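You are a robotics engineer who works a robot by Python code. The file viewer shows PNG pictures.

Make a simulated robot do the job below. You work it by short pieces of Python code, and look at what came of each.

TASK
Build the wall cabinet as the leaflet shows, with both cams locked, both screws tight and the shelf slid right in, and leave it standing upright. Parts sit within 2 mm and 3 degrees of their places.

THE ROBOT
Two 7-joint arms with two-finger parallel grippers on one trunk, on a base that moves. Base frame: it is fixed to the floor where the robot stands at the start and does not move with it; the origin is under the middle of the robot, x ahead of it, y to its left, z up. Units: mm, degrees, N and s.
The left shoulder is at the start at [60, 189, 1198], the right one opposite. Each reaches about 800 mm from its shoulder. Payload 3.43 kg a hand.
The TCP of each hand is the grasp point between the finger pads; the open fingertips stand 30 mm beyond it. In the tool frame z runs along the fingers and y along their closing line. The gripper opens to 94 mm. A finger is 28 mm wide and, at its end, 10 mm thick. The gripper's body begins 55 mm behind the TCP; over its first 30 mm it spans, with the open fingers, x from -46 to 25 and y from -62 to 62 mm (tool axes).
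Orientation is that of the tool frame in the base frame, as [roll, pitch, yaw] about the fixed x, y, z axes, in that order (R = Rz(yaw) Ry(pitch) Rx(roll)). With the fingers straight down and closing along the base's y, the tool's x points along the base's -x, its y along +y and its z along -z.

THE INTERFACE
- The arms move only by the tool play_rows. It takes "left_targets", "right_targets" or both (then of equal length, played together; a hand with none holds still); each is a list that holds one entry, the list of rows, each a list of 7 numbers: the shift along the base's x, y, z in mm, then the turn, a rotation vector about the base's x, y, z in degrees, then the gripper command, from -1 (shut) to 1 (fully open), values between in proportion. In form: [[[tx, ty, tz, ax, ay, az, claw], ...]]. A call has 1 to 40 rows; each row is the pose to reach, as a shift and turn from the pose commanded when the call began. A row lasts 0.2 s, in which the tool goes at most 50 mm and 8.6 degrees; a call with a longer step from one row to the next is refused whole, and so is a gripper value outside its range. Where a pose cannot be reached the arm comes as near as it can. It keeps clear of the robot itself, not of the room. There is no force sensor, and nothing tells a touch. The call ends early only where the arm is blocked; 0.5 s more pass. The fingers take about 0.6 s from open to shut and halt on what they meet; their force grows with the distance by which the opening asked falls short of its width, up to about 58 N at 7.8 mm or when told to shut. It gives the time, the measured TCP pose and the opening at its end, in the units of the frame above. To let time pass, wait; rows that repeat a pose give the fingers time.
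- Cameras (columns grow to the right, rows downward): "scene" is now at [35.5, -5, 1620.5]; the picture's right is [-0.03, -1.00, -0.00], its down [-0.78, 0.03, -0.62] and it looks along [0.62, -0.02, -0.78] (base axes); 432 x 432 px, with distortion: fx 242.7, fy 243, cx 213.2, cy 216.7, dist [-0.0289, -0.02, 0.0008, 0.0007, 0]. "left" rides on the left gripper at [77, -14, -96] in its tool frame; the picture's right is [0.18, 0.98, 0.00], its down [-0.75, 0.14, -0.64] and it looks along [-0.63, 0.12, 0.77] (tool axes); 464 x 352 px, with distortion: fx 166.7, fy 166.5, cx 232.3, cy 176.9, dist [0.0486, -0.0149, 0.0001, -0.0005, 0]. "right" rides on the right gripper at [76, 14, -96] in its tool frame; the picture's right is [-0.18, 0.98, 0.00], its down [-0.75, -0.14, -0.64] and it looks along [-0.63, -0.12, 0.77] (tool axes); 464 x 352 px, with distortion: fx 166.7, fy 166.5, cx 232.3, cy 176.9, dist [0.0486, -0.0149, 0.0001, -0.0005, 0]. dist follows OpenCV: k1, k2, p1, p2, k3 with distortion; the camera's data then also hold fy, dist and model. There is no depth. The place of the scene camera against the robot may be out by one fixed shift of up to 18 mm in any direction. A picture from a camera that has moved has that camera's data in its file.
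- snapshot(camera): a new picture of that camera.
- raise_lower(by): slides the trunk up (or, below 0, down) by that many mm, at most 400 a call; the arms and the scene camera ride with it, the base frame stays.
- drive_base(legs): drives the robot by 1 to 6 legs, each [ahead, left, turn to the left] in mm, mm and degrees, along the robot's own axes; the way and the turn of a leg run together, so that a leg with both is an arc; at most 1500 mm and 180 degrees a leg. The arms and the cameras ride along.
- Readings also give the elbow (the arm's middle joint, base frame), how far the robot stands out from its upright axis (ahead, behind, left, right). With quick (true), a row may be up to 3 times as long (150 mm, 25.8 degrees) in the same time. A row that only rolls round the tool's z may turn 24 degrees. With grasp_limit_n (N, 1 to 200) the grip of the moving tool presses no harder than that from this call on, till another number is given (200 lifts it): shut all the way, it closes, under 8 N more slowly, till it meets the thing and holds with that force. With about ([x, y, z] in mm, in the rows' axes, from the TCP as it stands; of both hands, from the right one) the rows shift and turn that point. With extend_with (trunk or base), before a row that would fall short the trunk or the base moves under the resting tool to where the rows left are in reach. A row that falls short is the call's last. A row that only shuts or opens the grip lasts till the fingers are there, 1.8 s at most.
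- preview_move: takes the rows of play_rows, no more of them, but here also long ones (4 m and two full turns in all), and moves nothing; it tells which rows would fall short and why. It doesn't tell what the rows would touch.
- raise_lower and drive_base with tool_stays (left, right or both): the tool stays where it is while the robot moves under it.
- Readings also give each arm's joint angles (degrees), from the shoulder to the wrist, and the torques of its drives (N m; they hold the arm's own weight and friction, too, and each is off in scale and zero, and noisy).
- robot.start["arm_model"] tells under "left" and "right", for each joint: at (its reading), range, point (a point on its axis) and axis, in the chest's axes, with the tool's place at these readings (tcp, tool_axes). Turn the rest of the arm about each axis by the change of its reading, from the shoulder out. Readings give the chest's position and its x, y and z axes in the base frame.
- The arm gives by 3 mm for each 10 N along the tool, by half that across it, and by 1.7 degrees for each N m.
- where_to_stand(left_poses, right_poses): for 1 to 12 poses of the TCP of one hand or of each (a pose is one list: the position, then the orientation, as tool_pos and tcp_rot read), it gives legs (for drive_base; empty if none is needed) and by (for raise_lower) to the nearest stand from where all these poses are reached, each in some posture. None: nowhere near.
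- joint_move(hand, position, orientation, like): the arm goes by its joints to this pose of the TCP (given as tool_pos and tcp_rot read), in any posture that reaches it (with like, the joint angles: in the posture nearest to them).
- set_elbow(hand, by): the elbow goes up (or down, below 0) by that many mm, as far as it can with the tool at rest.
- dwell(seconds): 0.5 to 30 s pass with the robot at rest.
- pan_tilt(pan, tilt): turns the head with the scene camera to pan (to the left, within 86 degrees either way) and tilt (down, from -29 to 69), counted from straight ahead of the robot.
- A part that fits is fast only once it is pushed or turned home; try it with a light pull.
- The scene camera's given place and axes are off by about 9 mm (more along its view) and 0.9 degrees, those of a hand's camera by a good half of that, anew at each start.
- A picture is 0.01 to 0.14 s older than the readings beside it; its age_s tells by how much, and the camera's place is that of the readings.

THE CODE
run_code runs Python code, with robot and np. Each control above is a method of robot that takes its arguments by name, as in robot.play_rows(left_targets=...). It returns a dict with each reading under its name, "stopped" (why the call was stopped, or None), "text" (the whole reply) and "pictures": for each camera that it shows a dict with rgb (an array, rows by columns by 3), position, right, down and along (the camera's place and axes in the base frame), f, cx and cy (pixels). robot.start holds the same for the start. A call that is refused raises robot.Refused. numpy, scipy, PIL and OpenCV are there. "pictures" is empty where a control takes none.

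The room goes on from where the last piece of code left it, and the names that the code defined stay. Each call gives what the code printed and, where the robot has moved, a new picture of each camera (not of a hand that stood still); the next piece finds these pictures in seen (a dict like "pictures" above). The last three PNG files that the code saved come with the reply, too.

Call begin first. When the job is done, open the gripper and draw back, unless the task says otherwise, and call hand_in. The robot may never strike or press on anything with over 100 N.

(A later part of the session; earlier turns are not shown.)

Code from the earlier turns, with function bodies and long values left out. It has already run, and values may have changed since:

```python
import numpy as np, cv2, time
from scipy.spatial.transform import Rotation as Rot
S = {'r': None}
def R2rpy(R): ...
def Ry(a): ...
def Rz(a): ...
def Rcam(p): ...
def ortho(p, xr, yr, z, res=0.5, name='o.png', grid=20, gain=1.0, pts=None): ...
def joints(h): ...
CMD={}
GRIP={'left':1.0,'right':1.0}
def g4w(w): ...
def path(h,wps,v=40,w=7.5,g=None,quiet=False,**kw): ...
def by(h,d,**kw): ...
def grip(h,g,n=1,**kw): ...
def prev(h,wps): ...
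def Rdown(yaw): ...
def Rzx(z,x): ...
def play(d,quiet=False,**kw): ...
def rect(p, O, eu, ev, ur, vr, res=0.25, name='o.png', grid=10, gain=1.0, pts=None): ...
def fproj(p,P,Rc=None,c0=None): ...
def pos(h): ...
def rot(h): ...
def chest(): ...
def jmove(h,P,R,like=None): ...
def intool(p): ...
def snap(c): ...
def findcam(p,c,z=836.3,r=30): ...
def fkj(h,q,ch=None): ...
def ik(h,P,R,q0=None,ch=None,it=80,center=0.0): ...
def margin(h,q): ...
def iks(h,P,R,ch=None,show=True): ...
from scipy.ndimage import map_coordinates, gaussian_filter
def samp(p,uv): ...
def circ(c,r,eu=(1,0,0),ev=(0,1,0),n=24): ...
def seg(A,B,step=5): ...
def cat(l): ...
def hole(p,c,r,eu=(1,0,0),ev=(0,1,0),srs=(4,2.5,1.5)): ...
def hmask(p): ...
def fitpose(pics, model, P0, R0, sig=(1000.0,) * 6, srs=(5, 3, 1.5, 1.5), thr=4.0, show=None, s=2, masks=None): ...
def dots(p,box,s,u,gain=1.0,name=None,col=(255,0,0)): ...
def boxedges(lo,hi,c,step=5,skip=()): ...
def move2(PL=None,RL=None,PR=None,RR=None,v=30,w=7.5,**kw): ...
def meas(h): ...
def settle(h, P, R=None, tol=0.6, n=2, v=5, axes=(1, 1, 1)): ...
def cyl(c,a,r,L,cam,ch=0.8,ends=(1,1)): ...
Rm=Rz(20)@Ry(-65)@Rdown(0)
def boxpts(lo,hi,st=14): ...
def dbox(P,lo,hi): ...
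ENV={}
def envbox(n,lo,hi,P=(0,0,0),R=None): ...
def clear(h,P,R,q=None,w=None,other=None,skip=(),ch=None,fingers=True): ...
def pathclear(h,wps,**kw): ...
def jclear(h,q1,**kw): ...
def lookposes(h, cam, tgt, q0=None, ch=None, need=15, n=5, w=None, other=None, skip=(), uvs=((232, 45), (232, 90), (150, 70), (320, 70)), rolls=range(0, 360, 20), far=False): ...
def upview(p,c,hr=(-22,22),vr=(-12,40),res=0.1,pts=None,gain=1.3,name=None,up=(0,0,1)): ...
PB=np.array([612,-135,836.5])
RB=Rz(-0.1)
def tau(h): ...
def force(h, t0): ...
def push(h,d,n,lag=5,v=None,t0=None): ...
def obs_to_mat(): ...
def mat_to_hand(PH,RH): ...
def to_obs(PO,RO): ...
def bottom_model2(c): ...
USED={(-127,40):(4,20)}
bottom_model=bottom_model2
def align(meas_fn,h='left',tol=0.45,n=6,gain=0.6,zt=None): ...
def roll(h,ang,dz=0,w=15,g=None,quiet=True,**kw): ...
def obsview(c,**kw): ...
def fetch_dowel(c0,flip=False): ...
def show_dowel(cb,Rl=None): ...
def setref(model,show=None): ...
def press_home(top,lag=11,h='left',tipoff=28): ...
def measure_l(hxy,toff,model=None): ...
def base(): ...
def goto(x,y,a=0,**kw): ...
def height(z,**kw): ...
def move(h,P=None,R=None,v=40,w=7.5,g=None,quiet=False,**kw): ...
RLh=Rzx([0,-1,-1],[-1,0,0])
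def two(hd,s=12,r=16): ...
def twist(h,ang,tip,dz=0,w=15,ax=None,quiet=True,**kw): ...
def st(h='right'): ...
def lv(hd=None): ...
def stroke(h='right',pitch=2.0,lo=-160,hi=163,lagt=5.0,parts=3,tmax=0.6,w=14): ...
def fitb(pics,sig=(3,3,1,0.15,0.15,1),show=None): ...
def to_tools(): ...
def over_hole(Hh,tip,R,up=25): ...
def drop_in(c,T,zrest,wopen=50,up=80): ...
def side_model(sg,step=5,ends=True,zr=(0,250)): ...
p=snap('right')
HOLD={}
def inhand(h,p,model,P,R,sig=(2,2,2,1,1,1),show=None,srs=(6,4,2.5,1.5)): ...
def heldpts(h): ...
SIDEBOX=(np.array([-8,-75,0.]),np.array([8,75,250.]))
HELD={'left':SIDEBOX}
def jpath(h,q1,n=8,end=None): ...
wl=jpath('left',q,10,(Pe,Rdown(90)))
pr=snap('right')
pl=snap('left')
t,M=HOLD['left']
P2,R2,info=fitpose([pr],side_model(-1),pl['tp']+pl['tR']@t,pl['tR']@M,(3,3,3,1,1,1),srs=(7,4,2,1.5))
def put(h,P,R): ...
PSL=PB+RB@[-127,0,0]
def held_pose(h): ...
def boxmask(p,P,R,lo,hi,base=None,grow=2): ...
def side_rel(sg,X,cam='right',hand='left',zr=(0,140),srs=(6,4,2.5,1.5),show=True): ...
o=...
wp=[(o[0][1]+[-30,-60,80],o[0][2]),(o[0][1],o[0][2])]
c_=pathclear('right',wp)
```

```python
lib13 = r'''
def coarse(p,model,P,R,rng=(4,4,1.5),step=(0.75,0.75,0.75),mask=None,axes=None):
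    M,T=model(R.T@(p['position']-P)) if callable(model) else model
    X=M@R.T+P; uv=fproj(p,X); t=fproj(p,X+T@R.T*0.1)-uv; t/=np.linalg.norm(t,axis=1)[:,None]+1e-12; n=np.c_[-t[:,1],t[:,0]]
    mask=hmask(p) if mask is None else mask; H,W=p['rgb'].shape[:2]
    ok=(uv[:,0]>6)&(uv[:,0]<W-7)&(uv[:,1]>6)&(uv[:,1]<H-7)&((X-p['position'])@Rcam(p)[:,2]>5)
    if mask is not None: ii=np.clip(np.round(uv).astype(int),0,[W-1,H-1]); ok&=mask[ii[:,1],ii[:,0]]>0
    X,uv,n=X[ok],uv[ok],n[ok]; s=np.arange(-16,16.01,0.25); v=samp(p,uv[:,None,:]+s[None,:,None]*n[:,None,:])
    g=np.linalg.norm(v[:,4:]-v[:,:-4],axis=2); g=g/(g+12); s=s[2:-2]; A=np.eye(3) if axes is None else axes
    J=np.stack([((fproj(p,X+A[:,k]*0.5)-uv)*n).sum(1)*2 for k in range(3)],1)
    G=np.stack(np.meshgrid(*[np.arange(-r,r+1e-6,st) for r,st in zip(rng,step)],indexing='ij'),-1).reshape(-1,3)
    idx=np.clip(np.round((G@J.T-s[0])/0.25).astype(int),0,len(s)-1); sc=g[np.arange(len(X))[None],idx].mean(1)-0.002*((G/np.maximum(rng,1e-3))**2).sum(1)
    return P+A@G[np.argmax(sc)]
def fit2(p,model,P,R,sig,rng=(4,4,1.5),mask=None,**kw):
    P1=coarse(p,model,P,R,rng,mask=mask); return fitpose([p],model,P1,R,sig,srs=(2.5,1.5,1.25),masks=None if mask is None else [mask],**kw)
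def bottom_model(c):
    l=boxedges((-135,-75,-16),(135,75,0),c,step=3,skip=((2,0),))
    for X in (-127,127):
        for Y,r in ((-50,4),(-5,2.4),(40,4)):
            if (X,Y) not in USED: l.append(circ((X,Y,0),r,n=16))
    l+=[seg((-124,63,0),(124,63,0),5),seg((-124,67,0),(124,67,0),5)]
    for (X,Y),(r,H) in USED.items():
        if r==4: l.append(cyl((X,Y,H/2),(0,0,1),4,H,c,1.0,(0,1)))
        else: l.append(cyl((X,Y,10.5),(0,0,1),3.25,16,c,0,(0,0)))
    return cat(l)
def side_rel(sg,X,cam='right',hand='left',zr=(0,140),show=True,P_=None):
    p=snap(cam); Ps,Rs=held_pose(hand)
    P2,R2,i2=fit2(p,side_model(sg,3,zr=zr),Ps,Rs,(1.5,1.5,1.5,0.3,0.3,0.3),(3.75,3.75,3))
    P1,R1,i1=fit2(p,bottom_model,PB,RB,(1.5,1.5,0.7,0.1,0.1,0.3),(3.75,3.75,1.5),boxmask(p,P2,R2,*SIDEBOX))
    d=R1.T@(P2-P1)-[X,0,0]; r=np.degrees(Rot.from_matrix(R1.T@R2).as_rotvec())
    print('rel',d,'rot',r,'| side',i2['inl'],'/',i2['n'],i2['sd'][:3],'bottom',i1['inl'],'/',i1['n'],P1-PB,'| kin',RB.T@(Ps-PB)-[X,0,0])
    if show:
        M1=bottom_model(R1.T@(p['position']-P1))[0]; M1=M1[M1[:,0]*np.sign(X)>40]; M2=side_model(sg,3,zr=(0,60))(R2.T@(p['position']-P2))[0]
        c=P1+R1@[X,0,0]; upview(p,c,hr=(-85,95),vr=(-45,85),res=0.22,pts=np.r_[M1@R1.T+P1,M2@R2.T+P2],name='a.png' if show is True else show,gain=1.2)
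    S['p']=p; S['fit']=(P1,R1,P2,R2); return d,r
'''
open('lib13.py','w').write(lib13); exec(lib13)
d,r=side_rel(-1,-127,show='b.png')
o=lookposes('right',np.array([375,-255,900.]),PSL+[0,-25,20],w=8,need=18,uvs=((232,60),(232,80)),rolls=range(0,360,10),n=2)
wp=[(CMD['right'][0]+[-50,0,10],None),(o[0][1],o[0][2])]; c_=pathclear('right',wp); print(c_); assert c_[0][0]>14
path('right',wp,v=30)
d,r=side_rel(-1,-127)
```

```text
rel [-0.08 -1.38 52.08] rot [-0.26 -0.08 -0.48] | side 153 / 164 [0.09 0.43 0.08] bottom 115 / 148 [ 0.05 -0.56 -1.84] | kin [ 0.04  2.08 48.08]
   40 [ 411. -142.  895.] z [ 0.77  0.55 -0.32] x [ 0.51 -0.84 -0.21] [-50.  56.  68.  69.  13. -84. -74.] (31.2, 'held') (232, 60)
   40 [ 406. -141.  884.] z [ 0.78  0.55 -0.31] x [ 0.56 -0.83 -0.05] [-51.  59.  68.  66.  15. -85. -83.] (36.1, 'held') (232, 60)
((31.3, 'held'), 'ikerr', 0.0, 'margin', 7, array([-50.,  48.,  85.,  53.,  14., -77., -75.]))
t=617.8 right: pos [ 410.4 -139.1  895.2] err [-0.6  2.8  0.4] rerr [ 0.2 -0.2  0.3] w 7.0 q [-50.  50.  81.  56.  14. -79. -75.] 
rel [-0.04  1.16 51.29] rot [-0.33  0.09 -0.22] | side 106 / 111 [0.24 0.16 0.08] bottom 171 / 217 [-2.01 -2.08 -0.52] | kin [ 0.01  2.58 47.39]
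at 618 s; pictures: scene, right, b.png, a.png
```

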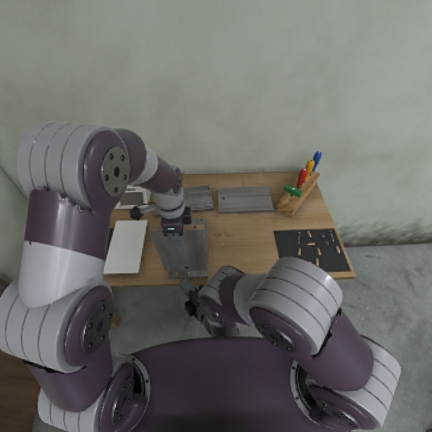

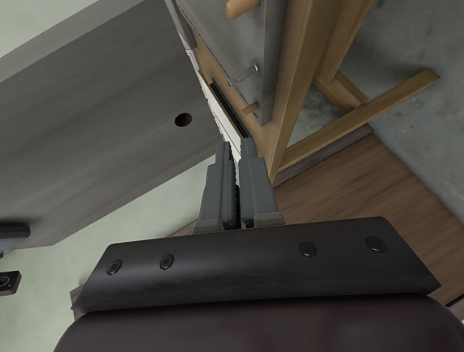

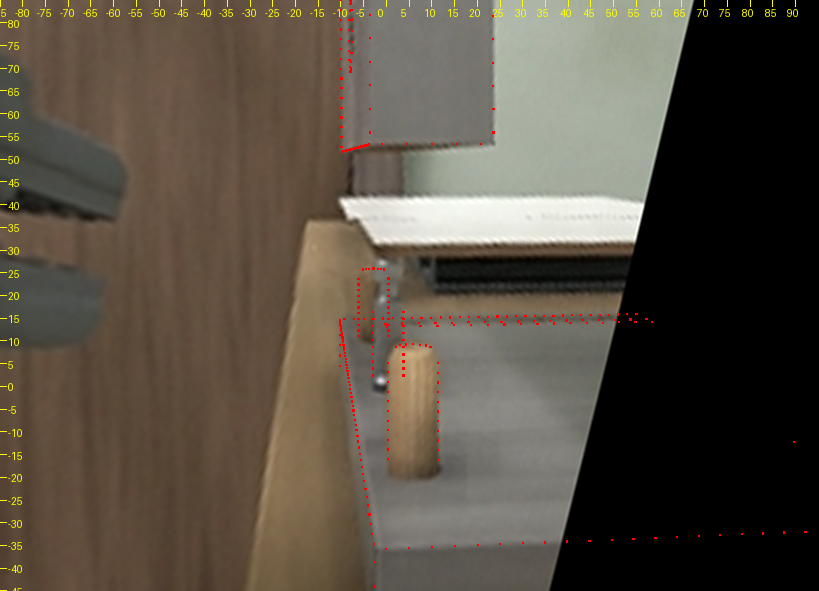

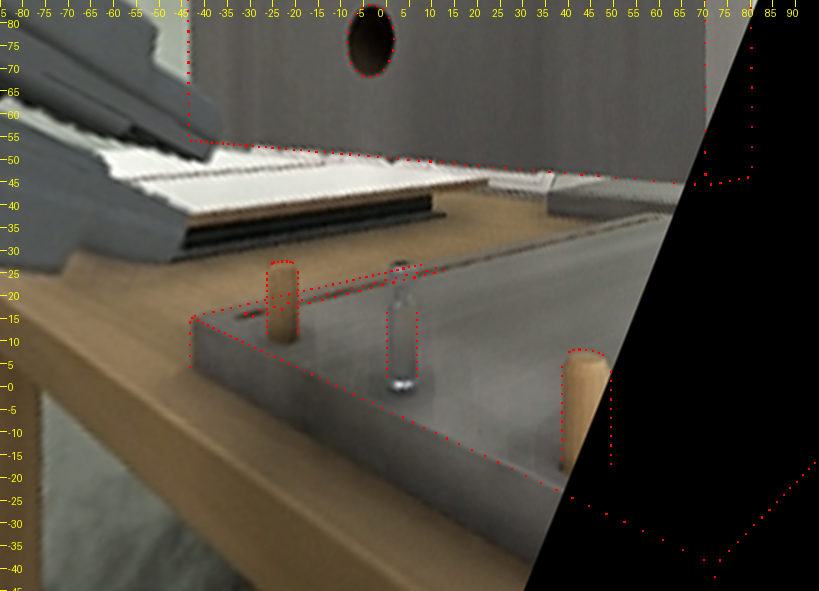

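```python
def rot_about(h,c,D,d=(0,0,0),**kw):
    P,R=CMD[h]; return move(h,np.array(c)+D@(P-c)+np.array(d,float),D@R,**kw)
def rehold(h='left'):
    P1,R1,P2,R2=S['fit']; D=RB@R1.T; Pw=PB+D@(P2-P1); P,R=meas(h); HOLD[h]=(R.T@(Pw-P),R.T@D@R2); print('hold',HOLD[h][0])
def side_align(sg,X,zt,tol=0.45,n=6,h='left',cam='right',rotfix=True):
    for i in range(n):
        d,r=side_rel(sg,X,cam,h)
        if np.linalg.norm(d[:2])<tol and abs(d[2]-zt)<1.5 and np.abs(r).max()<0.4: break
        if i==n-1: break
        D=Rot.from_rotvec(np.radians(-0.7*RB@r)).as_matrix() if rotfix and np.abs(r).max()>0.2 else np.eye(3)
        rot_about(h,held_pose(h)[0],D,RB@[-0.6*d[0],-0.6*d[1],0.9*(zt-d[2])],v=4,quiet=True)
    return d,r
rehold()
rot_about('right',S['p']['position'],Rz(-10),[-15,0,0],v=10,quiet=True)
d,r=side_align(-1,-127,31)
```

```text
hold [ -1.06  -0.16 220.35]
rel [ 0.12  0.8  51.12] rot [-0.33  0.25 -0.21] | side 124 / 125 [0.34 0.15 0.1 ] bottom 187 / 257 [-2.16 -1.82 -0.2 ] | kin [ 0.09  1.17 51.19]
rel [-0.69 -2.76 33.05] rot [-0.42  0.06 -0.54] | side 134 / 139 [0.31 0.13 0.1 ] bottom 92 / 130 [-1.52 -0.57 -1.16] | kin [-0.81 -1.6  33.49]
rel [ 1.44 -0.51 31.92] rot [ 0.07 -0.39  0.02] | side 133 / 136 [0.31 0.14 0.1 ] bottom 105 / 139 [-1.85 -0.8  -0.84] | kin [ 0.8   0.63 32.23]
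rel [ 0.8  -0.61 31.41] rot [-0.01 -0.14 -0.11] | side 139 / 141 [0.32 0.13 0.1 ] bottom 94 / 131 [-1.54 -0.31 -1.09] | kin [ 0.83  1.31 32.  ]
rel [ 0.36  0.06 30.08] rot [ 0.02 -0.09  0.1 ] | side 136 / 139 [0.32 0.14 0.1 ] bottom 91 / 124 [-2.11 -1.3  -0.73] | kin [-0.65  0.53 31.14]
at 623 s; pictures: scene, right, left, a.png
```

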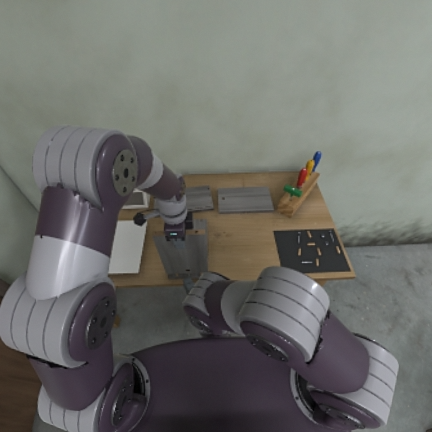

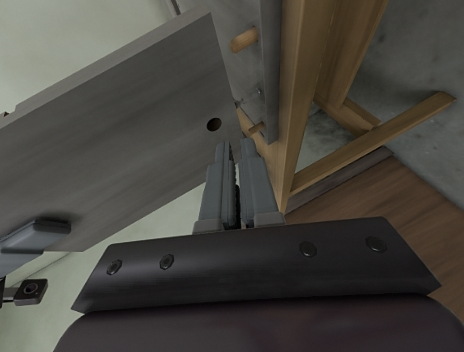

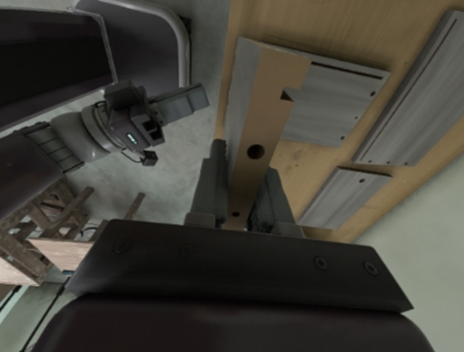

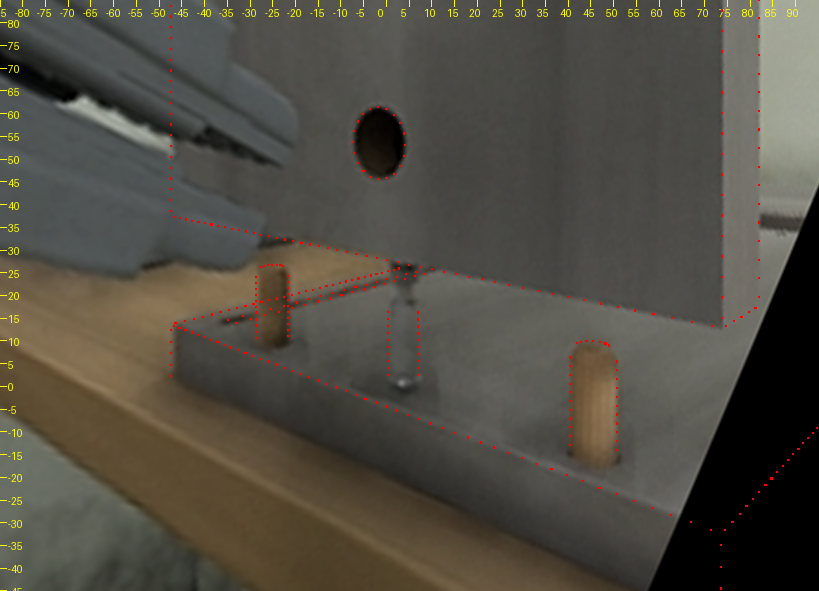

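```python
t0=tau('left')
l=push('left',[0,0,-2.5],6,lag=3.5,t0=t0)
d,r=side_rel(-1,-127)
```

```text
cmd 2.5 went 3.0 lag -0.1 pos [ 483.8 -133.7 1085. ] F [-1.  1. -0.] w 20.1
cmd 5.0 went 5.2 lag 0.2 pos [ 483.6 -133.5 1082.8] F [-3.  2.  2.] w 20.1
cmd 7.5 went 7.3 lag 0.6 pos [ 483.8 -133.2 1080.7] F [-1.  1.  0.] w 20.1
cmd 10.0 went 10.2 lag 0.2 pos [ 483.2 -133.3 1077.7] F [-5.  2.  2.] w 20.1
cmd 12.5 went 12.6 lag 0.3 pos [ 483.  -132.2 1075.3] F [-1.  3.  0.] w 20.1
cmd 15.0 went 13.0 lag 2.4 pos [ 483.2 -133.2 1075. ] F [-4.  3. -2.] w 20.1
rel [ 0.45  0.37 15.76] rot [ 0.12 -0.02  0.03] | side 133 / 136 [0.32 0.14 0.12] bottom 73 / 88 [-2.43 -1.55  0.84] | kin [-1.35  0.95 18.17]
at 627 s; pictures: scene, left, a.png
```

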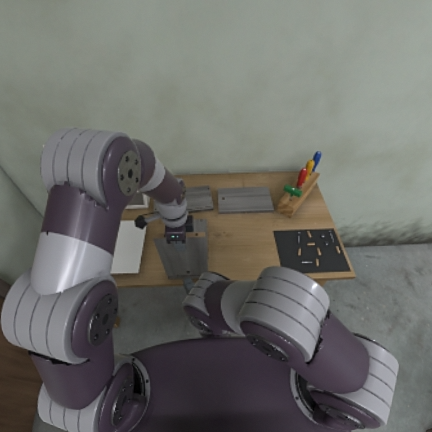

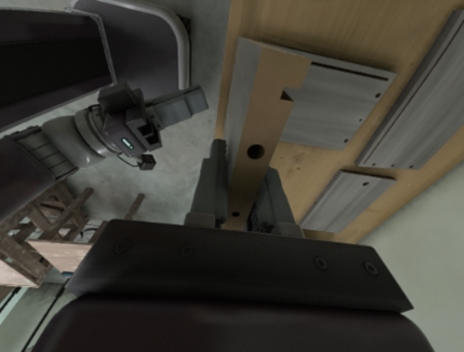

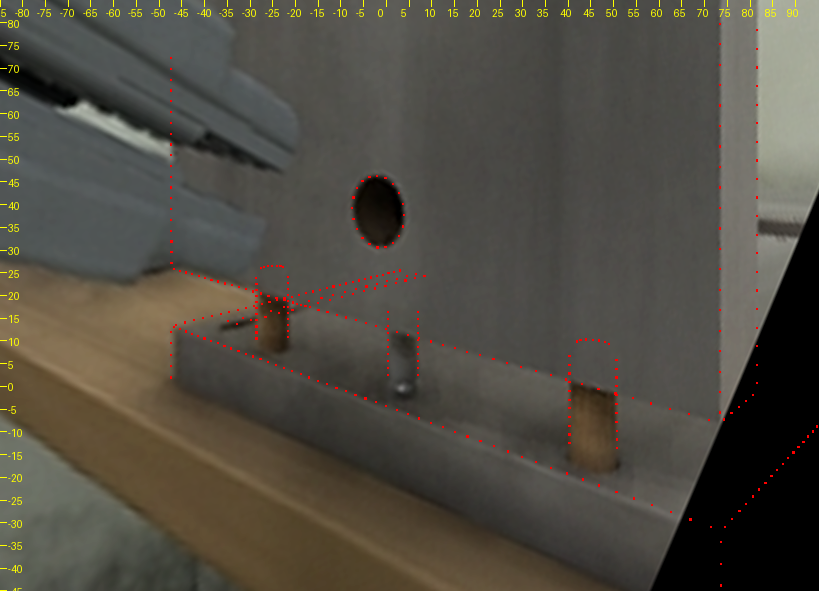

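```python
l=push('left',[0,0,-3],11,lag=12,t0=t0)
d,r=side_rel(-1,-127)
```

```text
cmd 3.0 went 1.4 lag 4.0 pos [ 483.5 -132.7 1073.6] F [-2.  2. -9.] w 20.1
cmd 6.0 went 3.0 lag 5.4 pos [ 484.3 -134.2 1072. ] F [ -2.   1. -13.] w 20.1
cmd 9.0 went 3.4 lag 8.0 pos [ 483.9 -133.3 1071.6] F [ -3.   1. -20.] w 20.1
cmd 12.0 went 4.7 lag 9.8 pos [ 483.8 -133.3 1070.3] F [ -2.   1. -23.] w 20.1
cmd 15.0 went 5.0 lag 12.4 pos [ 484.7 -133.  1070. ] F [ -4.   1. -27.] w 20.1
rel [ 1.53  1.23 10.06] rot [ 0.05 -0.08  0.11] | side 123 / 128 [0.31 0.14 0.14] bottom 57 / 65 [-3.89 -1.33  1.26] | kin [ 0.35  0.76 13.15]
at 631 s; pictures: scene, left, a.png
```

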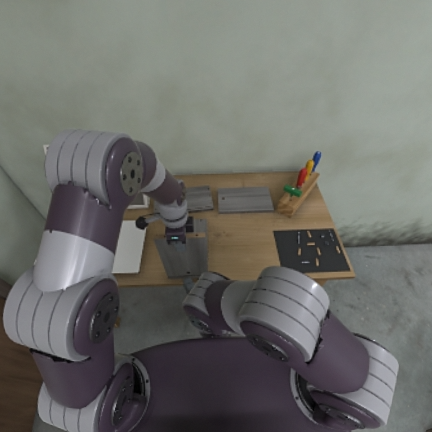

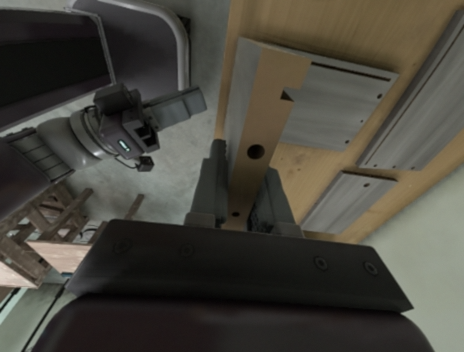

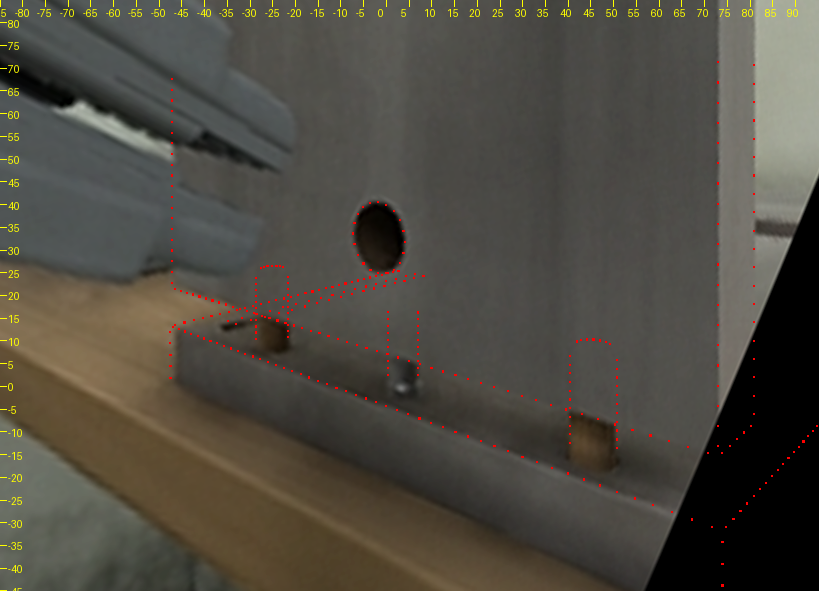

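```python
l=push('left',[0,0,-3],9,lag=19,t0=t0)
d,r=side_rel(-1,-127)
```

```text
cmd 3.0 went 1.1 lag 14.3 pos [ 484.2 -132.4 1068.9] F [ -3.  -1. -31.] w 20.1
cmd 6.0 went 3.2 lag 15.2 pos [ 483.4 -133.  1066.8] F [ -4.   0. -38.] w 20.1
cmd 9.0 went 4.1 lag 17.3 pos [ 484.6 -133.  1065.9] F [ -2.  -1. -42.] w 20.1
cmd 12.0 went 4.1 lag 20.3 pos [ 484.2 -133.6 1065.9] F [ -3.  -1. -46.] w 20.1
rel [0.85 1.49 6.92] rot [ 0.06 -0.11 -0.03] | side 131 / 135 [0.32 0.15 0.14] bottom 48 / 55 [-2.88 -2.34  0.94] | kin [0.41 0.5  9.05]
at 633 s; pictures: scene, left, a.png
```

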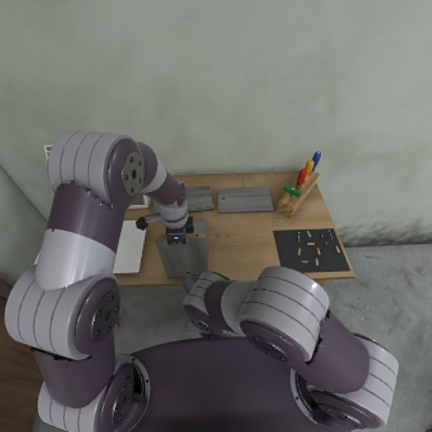

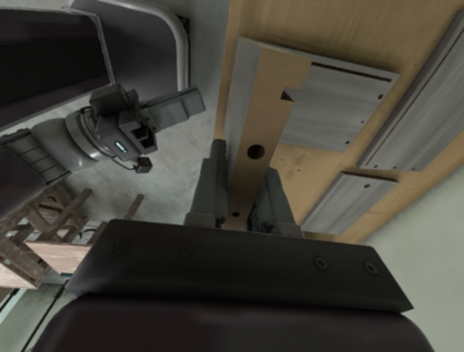

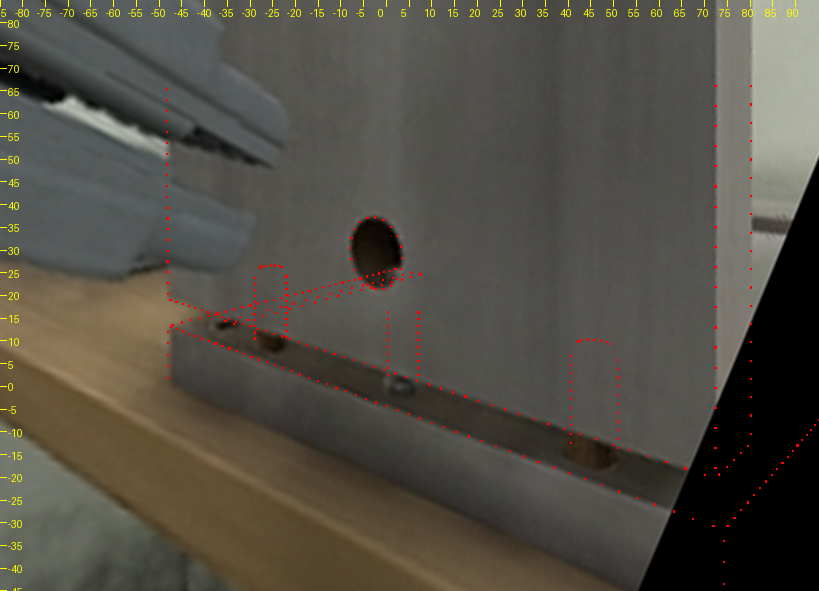

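```python
def fz_each(h,t0,u=(0,0,-1)):
    J=fkj(h,joints(h))[2][:3]/1000; r=np.array(u,float)@J; return np.round(((tau(h)-t0)/np.where(np.abs(r)>0.08,r,np.nan))[1:4])
print(fz_each('left',t0))
def rock(h,axis,amp,cycles=2,dz=0,about=None):
    P0,R0=CMD[h]; rows=[]; n=cycles*8; c=P0 if about is None else np.array(about)
    for k in range(1,n+1):
        D=Rot.from_rotvec(np.array(axis,float)*np.radians(amp*np.sin(2*np.pi*k/8))).as_matrix(); rows.append((c+D@(P0-c)+R0[:,2]*dz*k/n,D@R0,GRIP[h]))
    play({h:rows},True); P=meas(h)[0]; lag=(CMD[h][0]-P)@R0[:,2]; print('z',P.round(1),'lag',round(lag,1),'F',force(h,t0).round(),fz_each(h,t0)); return lag
for k in range(3): rock('left',[1,0,0],1.5,2,1.0)
d,r=side_rel(-1,-127)
```

```text
[45. 47. 47.]
z [ 484.4 -133.  1064.1] lag 19.5 F [ -3.  -1. -46.] [45. 46. 47.]
z [ 484.7 -133.3 1063.3] lag 19.7 F [ -3.   0. -47.] [44. 47. 45.]
z [ 484.9 -133.  1062.3] lag 19.7 F [ -4.  -0. -44.] [42. 45. 45.]
rel [2.13 4.   3.56] rot [ 0.06 -0.09 -0.03] | side 132 / 133 [0.33 0.16 0.16] bottom 48 / 50 [-4.03 -4.5   1.82] | kin [ 1.22 -0.8   5.45]
at 643 s; pictures: scene, left, a.png
```

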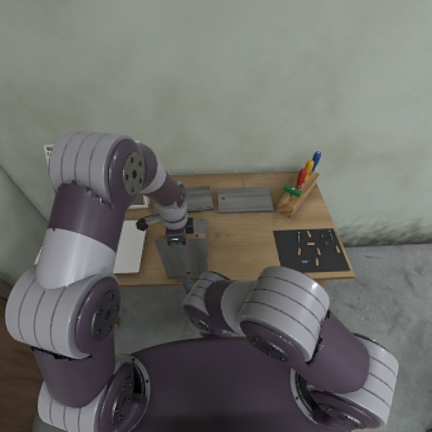

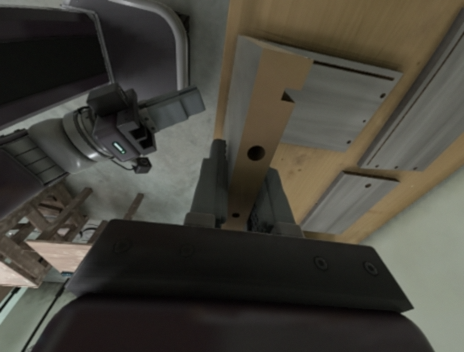

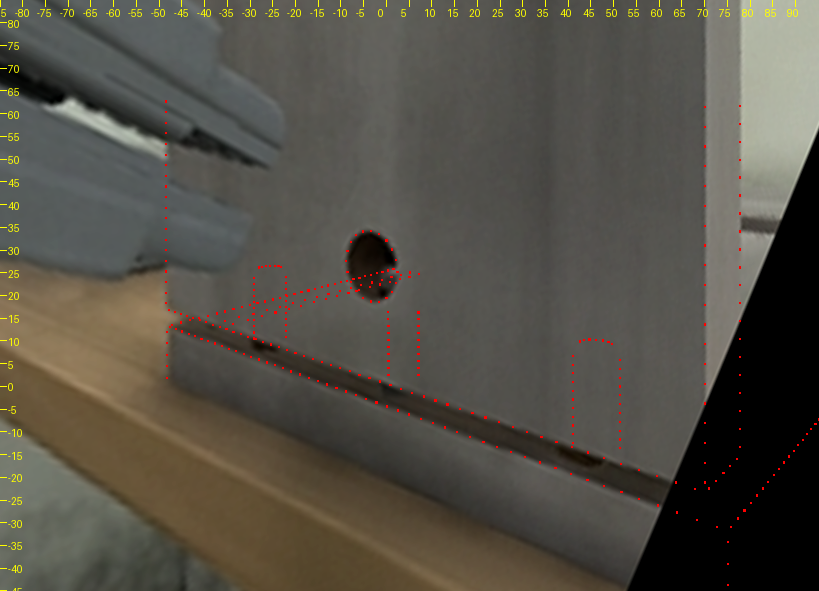

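```python
for k in range(6):
    l=rock('left',[1,0,0],1.5,2,1.4)
    if l>23: break
p=snap('right'); upview(p,PSL,hr=(-60,90),vr=(-35,45),res=0.17,name='a.png')
```

```text
z [ 484.7 -133.3 1062. ] lag 20.9 F [ -4.   0. -46.] [45. 47. 50.]
z [ 485.1 -133.4 1060.9] lag 21.1 F [ -0.  -2. -47.] [45. 44. 43.]
z [ 484.2 -134.  1059. ] lag 20.6 F [ -4.  -1. -49.] [47. 50. 50.]
z [ 484.4 -133.5 1058. ] lag 21.0 F [ -3.  -1. -50.] [49. 51. 52.]
!! stopped in row 16 (left hand): the arm was blocked; the commanded pose is now the measured one []
t=660.6 left: pos [ 489.9 -132.8 1057.5] err [0. 0. 0.] rerr [0. 0. 0.] w 20.3 q [-13.  29.  20. 100.   0.  30. -77.] 
Traceback (most recent call last):
  File "code126", line 3, in <module>
    l=rock('left',[1,0,0],1.5,2,1.4)
  File "code125", line 9, in rock
    play({h:rows},True); P=meas(h)[0]; lag=(CMD[h][0]-P)@R0[:,2]; print('z',P.round(1),'lag',round(lag,1),'F',force(h,t0).round(),fz_each(h,t0)); return lag
    ~~~~^^^^^^^^^^^^^^^
RuntimeError: move did not complete
at 661 s; pictures: scene, right, left
```

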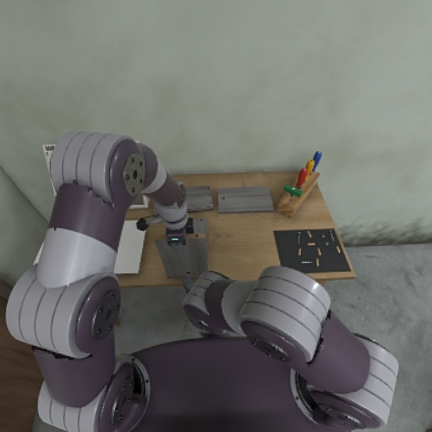

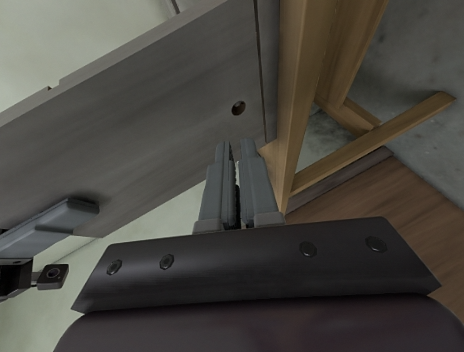

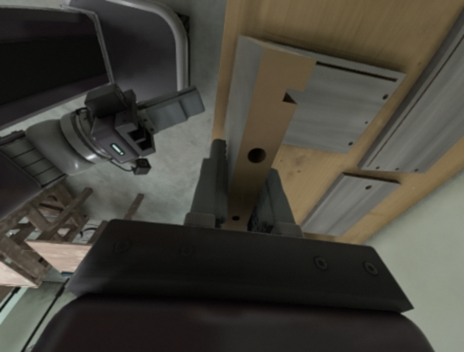

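```python
print(force('left',t0).round(), np.degrees(Rot.from_matrix(rot('left')@Rdown(-90).T).as_rotvec()))
move('left',[485,-133.3,1057.3],Rdown(-90),v=2); print(force('left',t0).round())
o=lookposes('right',np.array([385,-150,846.]),PSL+[0,-5,5],w=8,need=14,uvs=((232,50),(232,70),(232,90)),rolls=range(0,360,10),n=2,skip=('pins',))
wp=[(CMD['right'][0]+[-50,0,0],None),(o[0][1],o[0][2])]; c_=pathclear('right',wp); print(c_); assert c_[0][0]>12
path('right',wp,v=25)
p=snap('right'); rect(p,PSL+[-8,0,0],[0,-1,0],[0,0,1],(-85,85),(-22,40),0.16,'a.png',10,1.4)
```

```text
[-2.  1. -3.] [-0.5  0.  -0.3]
t=661.6 left: pos [ 483.7 -134.9 1056.8] err [-1.3 -1.6 -0.5] rerr [-0.4 -0.1 -0.1] w 20.0 q [-14.  28.  21. 101.   0.  30. -77.] 
[-1.  1. -0.]
Traceback (most recent call last):
  File "code127", line 5, in <module>
    wp=[(CMD['right'][0]+[-50,0,0],None),(o[0][1],o[0][2])]; c_=pathclear('right',wp); print(c_); assert c_[0][0]>12
                                          ~^^^
IndexError: list index out of range
at 662 s; pictures: scene, left
```

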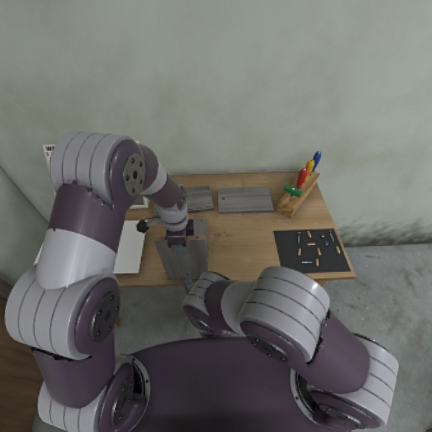

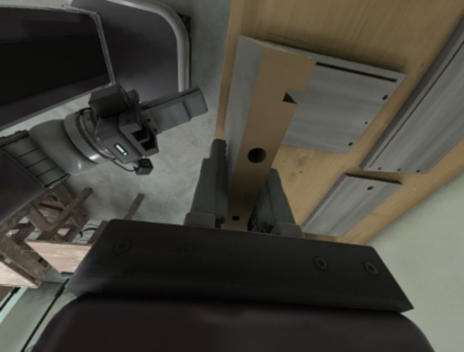

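```python
def seam(sg=-1,X=-127,cam='right',hand='left',name='a.png'):
    p=snap(cam); Ps,Rs=held_pose(hand) if hand else (PB+RB@[X,0,0],RB)
    P2,R2,i2=fit2(p,side_model(sg,3,zr=(3,250)),Ps,Rs,(1.5,1.5,1.5,0.5,0.5,0.5),(3.75,3.75,3)); print(P2,R2rpy(R2),i2['inl'],i2['n'])
    rect(p,P2+R2@[8*sg,0,0],R2[:,1]*sg,R2[:,2],(-85,85),(-22,40),0.16,name,10,1.4); return P2,R2
P2,R2=seam()
```

```text
[ 481.49 -135.63  837.94] [-0.07  0.2  -0.06] 130 137
at 662 s; pictures: a.png
```

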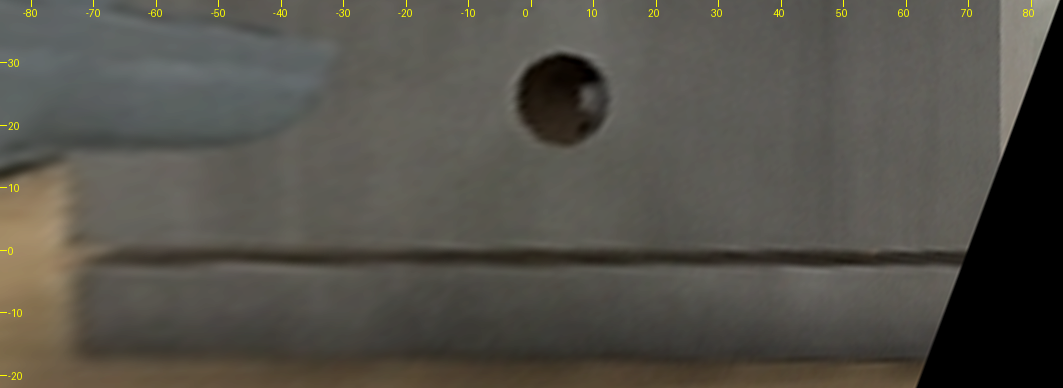

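```python
grip('left',g4w(40),3,quiet=True); HELD.pop('left')
by('left',[0,0,70],v=15,quiet=True); grip('left',-1,3,quiet=True)
def press_at(P,fmax=52,h='left',step=4,start=5):
    move(h,np.array(P)+[0,0,28+start],v=15,quiet=True); t0=tau(h); zs=[]
    try:
        for k in range(12):
            by(h,[0,0,-step],v=step/2,quiet=True); F=force(h,t0); zs.append((round(meas(h)[0][2],1),round(-F[2])))
            if -F[2]>fmax-8: break
    except RuntimeError: pass
    print(zs); move(h,np.array(P)+[0,0,28+start+3],v=8,quiet=True)
PSL=np.array([483.3,-134.6,836.5])
for Y in (-50,40,-50,40): press_at(PSL+[0,Y,251])
PB=PSL+[127,0,0]
P2,R2=seam(hand=None)
```

```text
[(np.float64(1116.2), 1), (np.float64(1116.1), 13), (np.float64(1116.2), 20), (np.float64(1115.9), 32), (np.float64(1115.5), 41), (np.float64(1115.2), 48)]
!! stopped in row 2 (left hand): the arm was blocked; the commanded pose is now the measured one []
t=677.6 left: pos [ 488.3  -94.9 1116. ] err [0. 0. 0.] rerr [0. 0. 0.] w 0.4 q [ -8.  21.  18. 103.  -1.  38. -82.] 
[(np.float64(1116.4), 6), (np.float64(1116.2), 15), (np.float64(1116.1), 25), (np.float64(1116.5), 32), (np.float64(1116.7), 42)]
[(np.float64(1116.3), 2), (np.float64(1115.7), 13), (np.float64(1115.4), 21), (np.float64(1115.4), 29), (np.float64(1115.7), 41), (np.float64(1115.0), 50)]
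!! stopped in row 2 (left hand): the arm was blocked; the commanded pose is now the measured one []
t=691.5 left: pos [ 487.1  -91.5 1116.2] err [0. 0. 0.] rerr [0. 0. 0.] w 0.1 q [ -8.  19.  20. 103.  -1.  36. -81.] 
[(np.float64(1116.4), 7), (np.float64(1115.9), 16), (np.float64(1116.2), 24), (np.float64(1116.1), 34), (np.float64(1115.5), 43)]
[ 485.3  -136.07  836.84] [-0.01  0.25 -0.26] 154 159
at 693 s; pictures: scene, left, a.png
```

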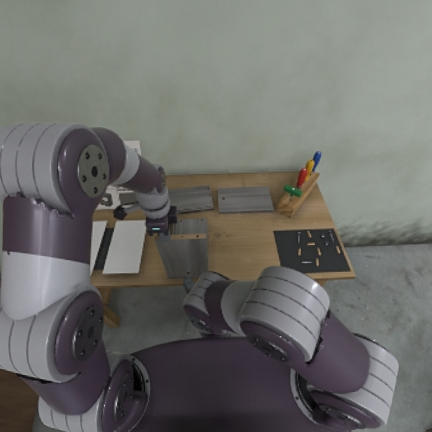

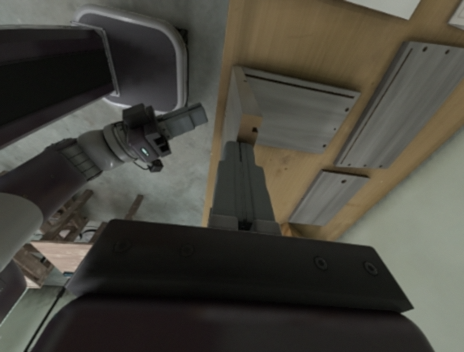

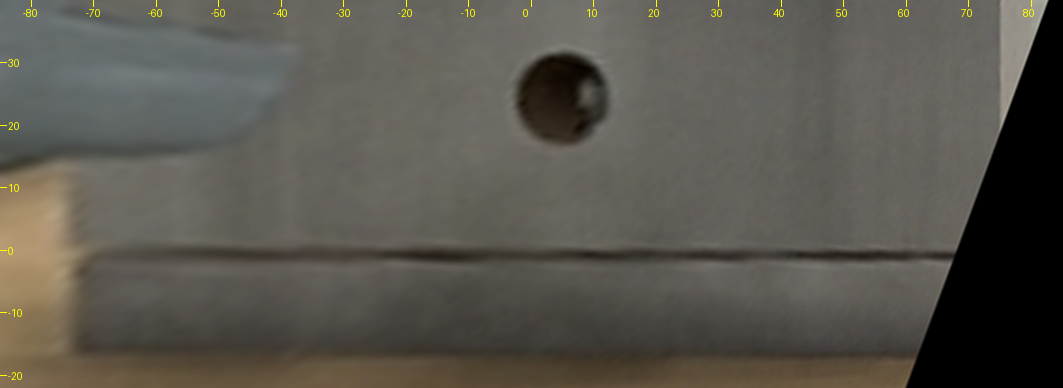

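```python
PSL=np.array([485,-135,836.5]); PB=PSL+[127,0,0]; RB=Rz(-0.2)
envbox('sL',(-8,-75,0),(8,75,251),PSL,RB); ENV.pop('pins')
Rp=Rzx([0.25,1,0],[0,0,-1]); Pp=PSL+[-3,-75+2,251+14]
wp=[(CMD['right'][0]+[-50,-60,30],None),(Pp+[-60,-90,-40],Rp),(Pp+[-15,-50,15],Rp),(Pp+[0,0,6],Rp)]
print(pathclear('right',wp[:3],w=0),prev('right',wp))
```

```text
((24.3, 'sL'), 'ikerr', 0.0, 'margin', 10, array([  7.,  30.,  55.,  88., -83., -89.,   7.])) right hand would fall short: row 1, 2 (row 1: the arm would meet the robot's body; short by 42.0 mm and 0.0 degrees; another posture of the arm reaches the last pose; with extend_with the robot looks for a place from which the rows are in reach)
at 693 s; pictures: scene
```

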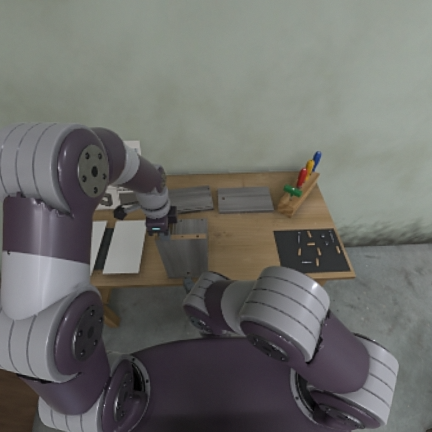

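```python
Rq=Rzx([0.5,1,-0.3],[0.3,0,-1])
wp=[(CMD['right'][0]+[-5,-100,25],None),([440,-300,990],Rq),(Pp+[-15,-60,15],Rp),(Pp+[0,0,6],Rp)]
print(pathclear('right',wp[:3],w=0),prev('right',wp))
```

```text
((28.5, 'sL'), 'ikerr', 0.0, 'margin', 12, array([  9.,  31.,  53.,  89., -85., -90.,   7.])) every row is in reach
at 693 s; pictures: scene
```

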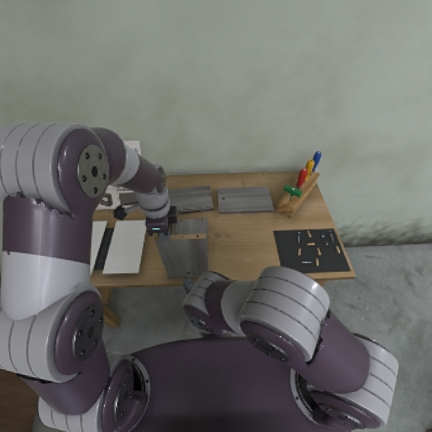

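```python
path('right',wp,g=-1,v=30)
move('left',PSL+[0,40,251+28+4],Rdown(-90),v=8)
def press2(fmax=36,n=12,dl=3.0,dr=2.0):
    tl,tr=tau('left'),tau('right'); Fl=Fr=0; P0={h:CMD[h][0].copy() for h in CMD}
    try:
        for k in range(n):
            a=dl if Fl<fmax-3 and Fl<Fr+10 else 0; b=dr if Fr<fmax-3 and Fr<Fl+10 else 0
            if a==0 and b==0: break
            move2(CMD['left'][0]-[0,0,a],None,CMD['right'][0]-[0,0,b],None,v=1.6,quiet=True)
            Fl=-force('left',tl)[2]; Fr=-force('right',tr)[2]; print(f"L z {meas('left')[0][2]:.1f} F {Fl:.0f} | R z {meas('right')[0][2]:.1f} F {Fr:.0f}")
    except RuntimeError: pass
    move2(P0['left']+[0,0,2],None,P0['right']+[0,0,2],None,v=6,quiet=True)
press2(n=16)
```

```text
t=697.2 right: pos [ 480.8 -206.2 1109. ] err [-1.2  1.8  1.5] rerr [0.3 0.5 0. ] w 0.0 q [ -3.  34.  52.  86. -73. -88.   8.] 
t=698.3 left: pos [ 482.8  -95.3 1116.7] err [-2.2 -0.3 -2.8] rerr [-0.1 -0.4 -0.1] w 0.0 q [ -8.  20.  20. 103.   0.  37. -82.] 
L z 1115.9 F 5 | R z 1104.9 F 3
L z 1115.7 F 12 | R z 1103.8 F -1
L z 1115.7 F 12 | R z 1101.5 F 1
L z 1115.7 F 12 | R z 1100.3 F 1
L z 1115.7 F 12 | R z 1099.8 F 13
L z 1115.6 F 18 | R z 1100.7 F 19
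L z 1115.8 F 24 | R z 1100.6 F 22
L z 1115.6 F 32 | R z 1100.5 F 31
L z 1115.8 F 39 | R z 1099.9 F 37
at 706 s; pictures: scene, right
```

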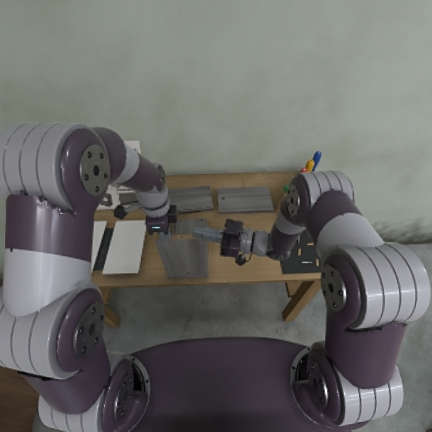

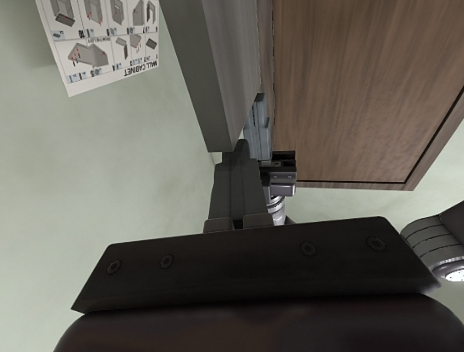

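```python
move('left',[440,20,1170],Rdown(0),quiet=True)
path('right',[(CMD['right'][0]+[-10,-60,25],None),([540,-400,1130],Rm)],quiet=True)
jmove('right',[480,-470,1100],Rdown(0),[0,10,20,115,0,35,0])
goto(140,-330); height(1200)
move('right',[590,-695,900],Rdown(0),g=g4w(34))
def camdot(p,c,z=836.3,O=None,eu=None,ev=None):
    # direction of the dark dot on the cam's face
    a=np.radians(np.arange(0,360,2.)); O=np.r_[c,z] if O is None else O; eu=np.array([1,0,0.]) if eu is None else eu; ev=np.array([0,1,0.]) if ev is None else ev
    v=sum(samp(p,fproj(p,O+r*(np.outer(np.cos(a),eu)+np.outer(np.sin(a),ev)))).mean(1) for r in (4.8,5.3,5.8))
    v=gaussian_filter(v,2,mode='wrap')-gaussian_filter(v,12,mode='wrap'); return float(np.degrees(a[np.argmin(v)]))
p=snap('right'); c=findcam(p,(598,-695),r=16); c3,rr,e=hole(p,np.r_[c,836.3],7.4,srs=(2,1.5)); print(c,c3,rr,camdot(p,c))
ortho(p,(583,613),(-710,-680),836.3,0.08,'a.png',5)
```

```text
t=713.8 right: pos [ 481.4 -469.3 1098.3] err [ 1.4  0.7 -1.7] rerr [-0.3  0.1  0. ] w 0.0 q [  7.  20.  24. 101.  -0.  35.  -7.] 
base [ 140.9 -325.5   -0.3] None [] L [ 532.  -80. 1166.] R [ 572. -567. 1100.]
chest [ 143. -328. 1201.] None [] L [ 532.  -79. 1102.] R [ 572. -567. 1035.]
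t=719.2 right: pos [ 591.2 -694.1  899. ] err [ 1.2  0.9 -1. ] rerr [ 0.2 -0.1 -0.1] w 34.0 q [ 24.  45.  26.  82.   0.  27. -25.] 
[ 597.89 -694.97] [ 598.02 -694.86  836.3 ] 7.491412310135611 176.0
at 719 s; pictures: scene, right, left, a.png
```

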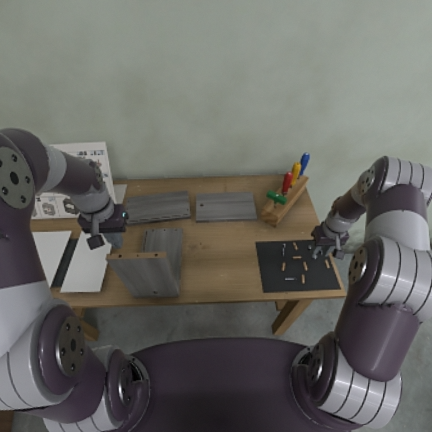

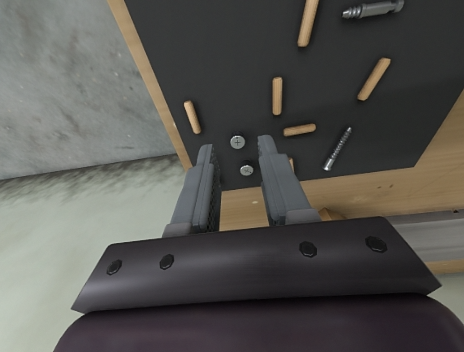

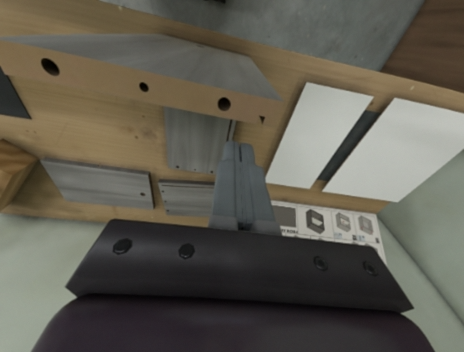

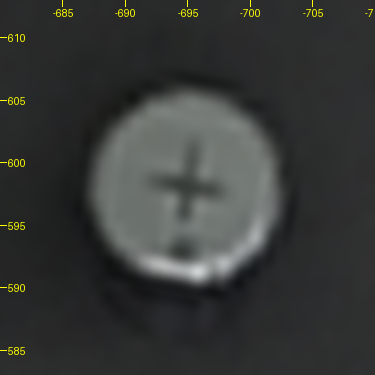

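```python
lib14 = r'''
def ridecheck(d,need=20,skip=()):
    c,C=chest(); d=np.array(d,float)
    for h in ('left','right'):
        P,R,q=pos(h),rot(h),joints(h); c0=clear(h,P,R,q,other=False,skip=skip)[0]
        w=min(clear(h,P+d*f,R,q,other=False,ch=(c+d*f,C),skip=skip) for f in np.linspace(0.1,1,10))
        if w[0]<min(need,c0-1): raise RuntimeError(f'{h} would come to {w}')
_goto,_height=goto,height
def goto(x,y,a=0,need=20,**kw):
    b=base()
    if 'tool_stays' not in kw: ridecheck([x-b[0],y-b[1],0],need)
    _goto(x,y,a,**kw)
def height(z,need=25,**kw):
    if 'tool_stays' not in kw: ridecheck([0,0,z-chest()[0][2]],need)
    _height(z,**kw)
def pickcam(c,dot,z=860.8):
    R=Rdown((dot-180+180)%360-180); P=np.r_[c[:2],z]
    move('right',P+[0,0,14],R,g=g4w(26),v=15,quiet=True); settle('right',P+[0,0,14],tol=0.5,n=3)
    by('right',[0,0,-14],v=5,quiet=True); print(settle('right',P,tol=0.7))
    grip('right',-1,grasp_limit_n=200); p=snap('right'); by('right',[0,0,45],v=15,quiet=True)
    return p['tR'].T@(np.r_[c[:2],836.3]-p['tp'])
'''
open('lib14.py','w').write(lib14); exec(lib14)
by('left',[0,0,50],quiet=True); move('left',[470,40,1120],quiet=True)
CAMF=pickcam(c3,174.5); print(CAMF)
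p=snap('right'); q=intool(p)
dots(q,(212,130,262,180),9,fproj(q,np.r_[circ([CAMF[0],0,CAMF[2]],7.5)[0],circ([CAMF[0],0,CAMF[2]+12],7.5)[0]]),1.8,'a.png')
```

```text
[ 0.43 -0.76  0.85]
t=726.5 right: pos [ 598.9 -695.2  862.9] err [ 1.  -0.1  1. ] rerr [ 0.4  0.2 -0. ] w 12.6 q [ 24.  52.  26.  77.   0.  26. -19.] 
[ 0.32  0.79 25.38]
at 728 s; pictures: scene, right, left, a.png
```

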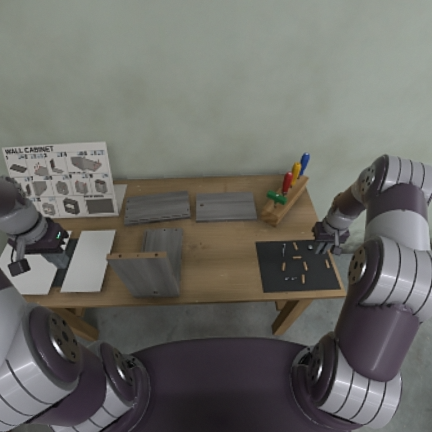

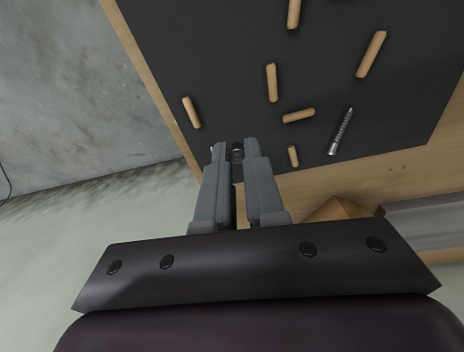

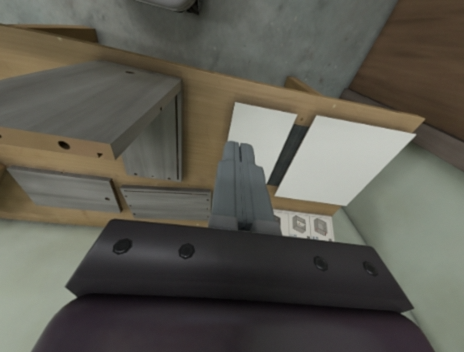

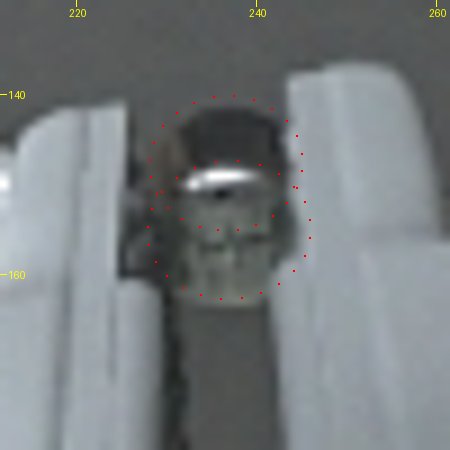

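```python
RC=Rzx([1,0,0],[0,0,-1]); CH=PSL+[-8,-5,25.3]; PLh=np.array([526,-84,863.])
for bx,by_,bz in ((-50,-230,1200),(-100,-150,1150),(-130,-230,1150),(-100,-280,1150),(-160,-100,1120)):
    ch=(np.array([bx,by_,bz],float),np.eye(3)); print(bx,by_,bz)
    for h,P,R in(('right',CH-[40,0,0],RC),('right',CH-[180,0,0],RC),('left',PLh,RLh)):
        o=iks(h,P,R,ch,False); print('   ',h,np.round(o[0]) if o else None, round(margin(h,o[0])) if o else '')
print(clear('left',PLh,RLh,None,0,False,skip=('bottom','table')))
```

```text
-50 -230 1200
    right [-51.  77.  45.  46.  52. -83.  -9.] 32
    right [-73.  72.  51.  59.  73. -91.   2.] 24
    left [  11.   84.    6.   47. -130.  -65.  138.] 32
-100 -150 1150
    right [-36.  62.  54.  57.  36. -84.  -4.] 31
    right [-56.  56.  62.  73.  57. -96.   9.] 19
    left [   2.   90.   -1.   32. -131.  -70.  155.] 17
-130 -230 1150
    right [-43.  77.  29.  57.  44. -77. -12.] 38
    right [-60.  61.  54.  61.  60. -88.  -3.] 27
    left None 
-100 -280 1150
    right [-50.  79.  27.  53.  52. -77. -16.] 38
    right [-68.  66.  46.  60.  68. -87.  -8.] 28
    left None 
-160 -100 1120
    right [-24.  58.  51.  58.  24. -79.  -5.] 36
    right [-38.  48.  65.  77.  38. -97.   6.] 18
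    left None 
(4.3, 'sL')
at 728 s; pictures: none, as the robot has not moved
```

```python
move('right',[480,-520,1060],Rdown(0),quiet=True)
goto(-60,-190); height(1170)
def flip_level(h,P,R,like):
    q=ik(h,np.array(P,float),R,like)[0]; c=jclear(h,q); print(np.round(q),c); assert c[0]>25; jmove(h,P,R,q)
flip_level('right',[400,-380,1000],Ry(-65)@Rdown(0),[0,0,45,125,0,-55,0])
PLh=np.array([531,-78,863.]); o=iks('left',PLh,RLh)
q2=ik('left',PLh+[-10,110,110],RLh,o[0])[0]; print(np.round(q2),jclear('left',q2))
```

```text
base [ -59.7 -194.1    0. ] None [] L [ 269.  178. 1119.] R [ 280. -381. 1063.]
chest [ -57. -194. 1173.] None [] L [ 269.  176. 1089.] R [ 281. -382. 1031.]
[ -0.  12.  55. 117.   0. -69.   0.] (142.0, 'table')
t=735.8 right: pos [ 400.2 -380.   999.8] err [ 0.2 -0.  -0.2] rerr [-0.   0.   0.2] w 12.6 q [ -0.  11.  56. 115.   0. -68.   0.] 
   [   7.   81.    6.   48. -129.  -64.  141.] margin 31 zmin 958
[  19.   68.    4.   54. -137.  -77.  142.] (65.2, 'sL')
at 736 s; pictures: scene, right, left
```

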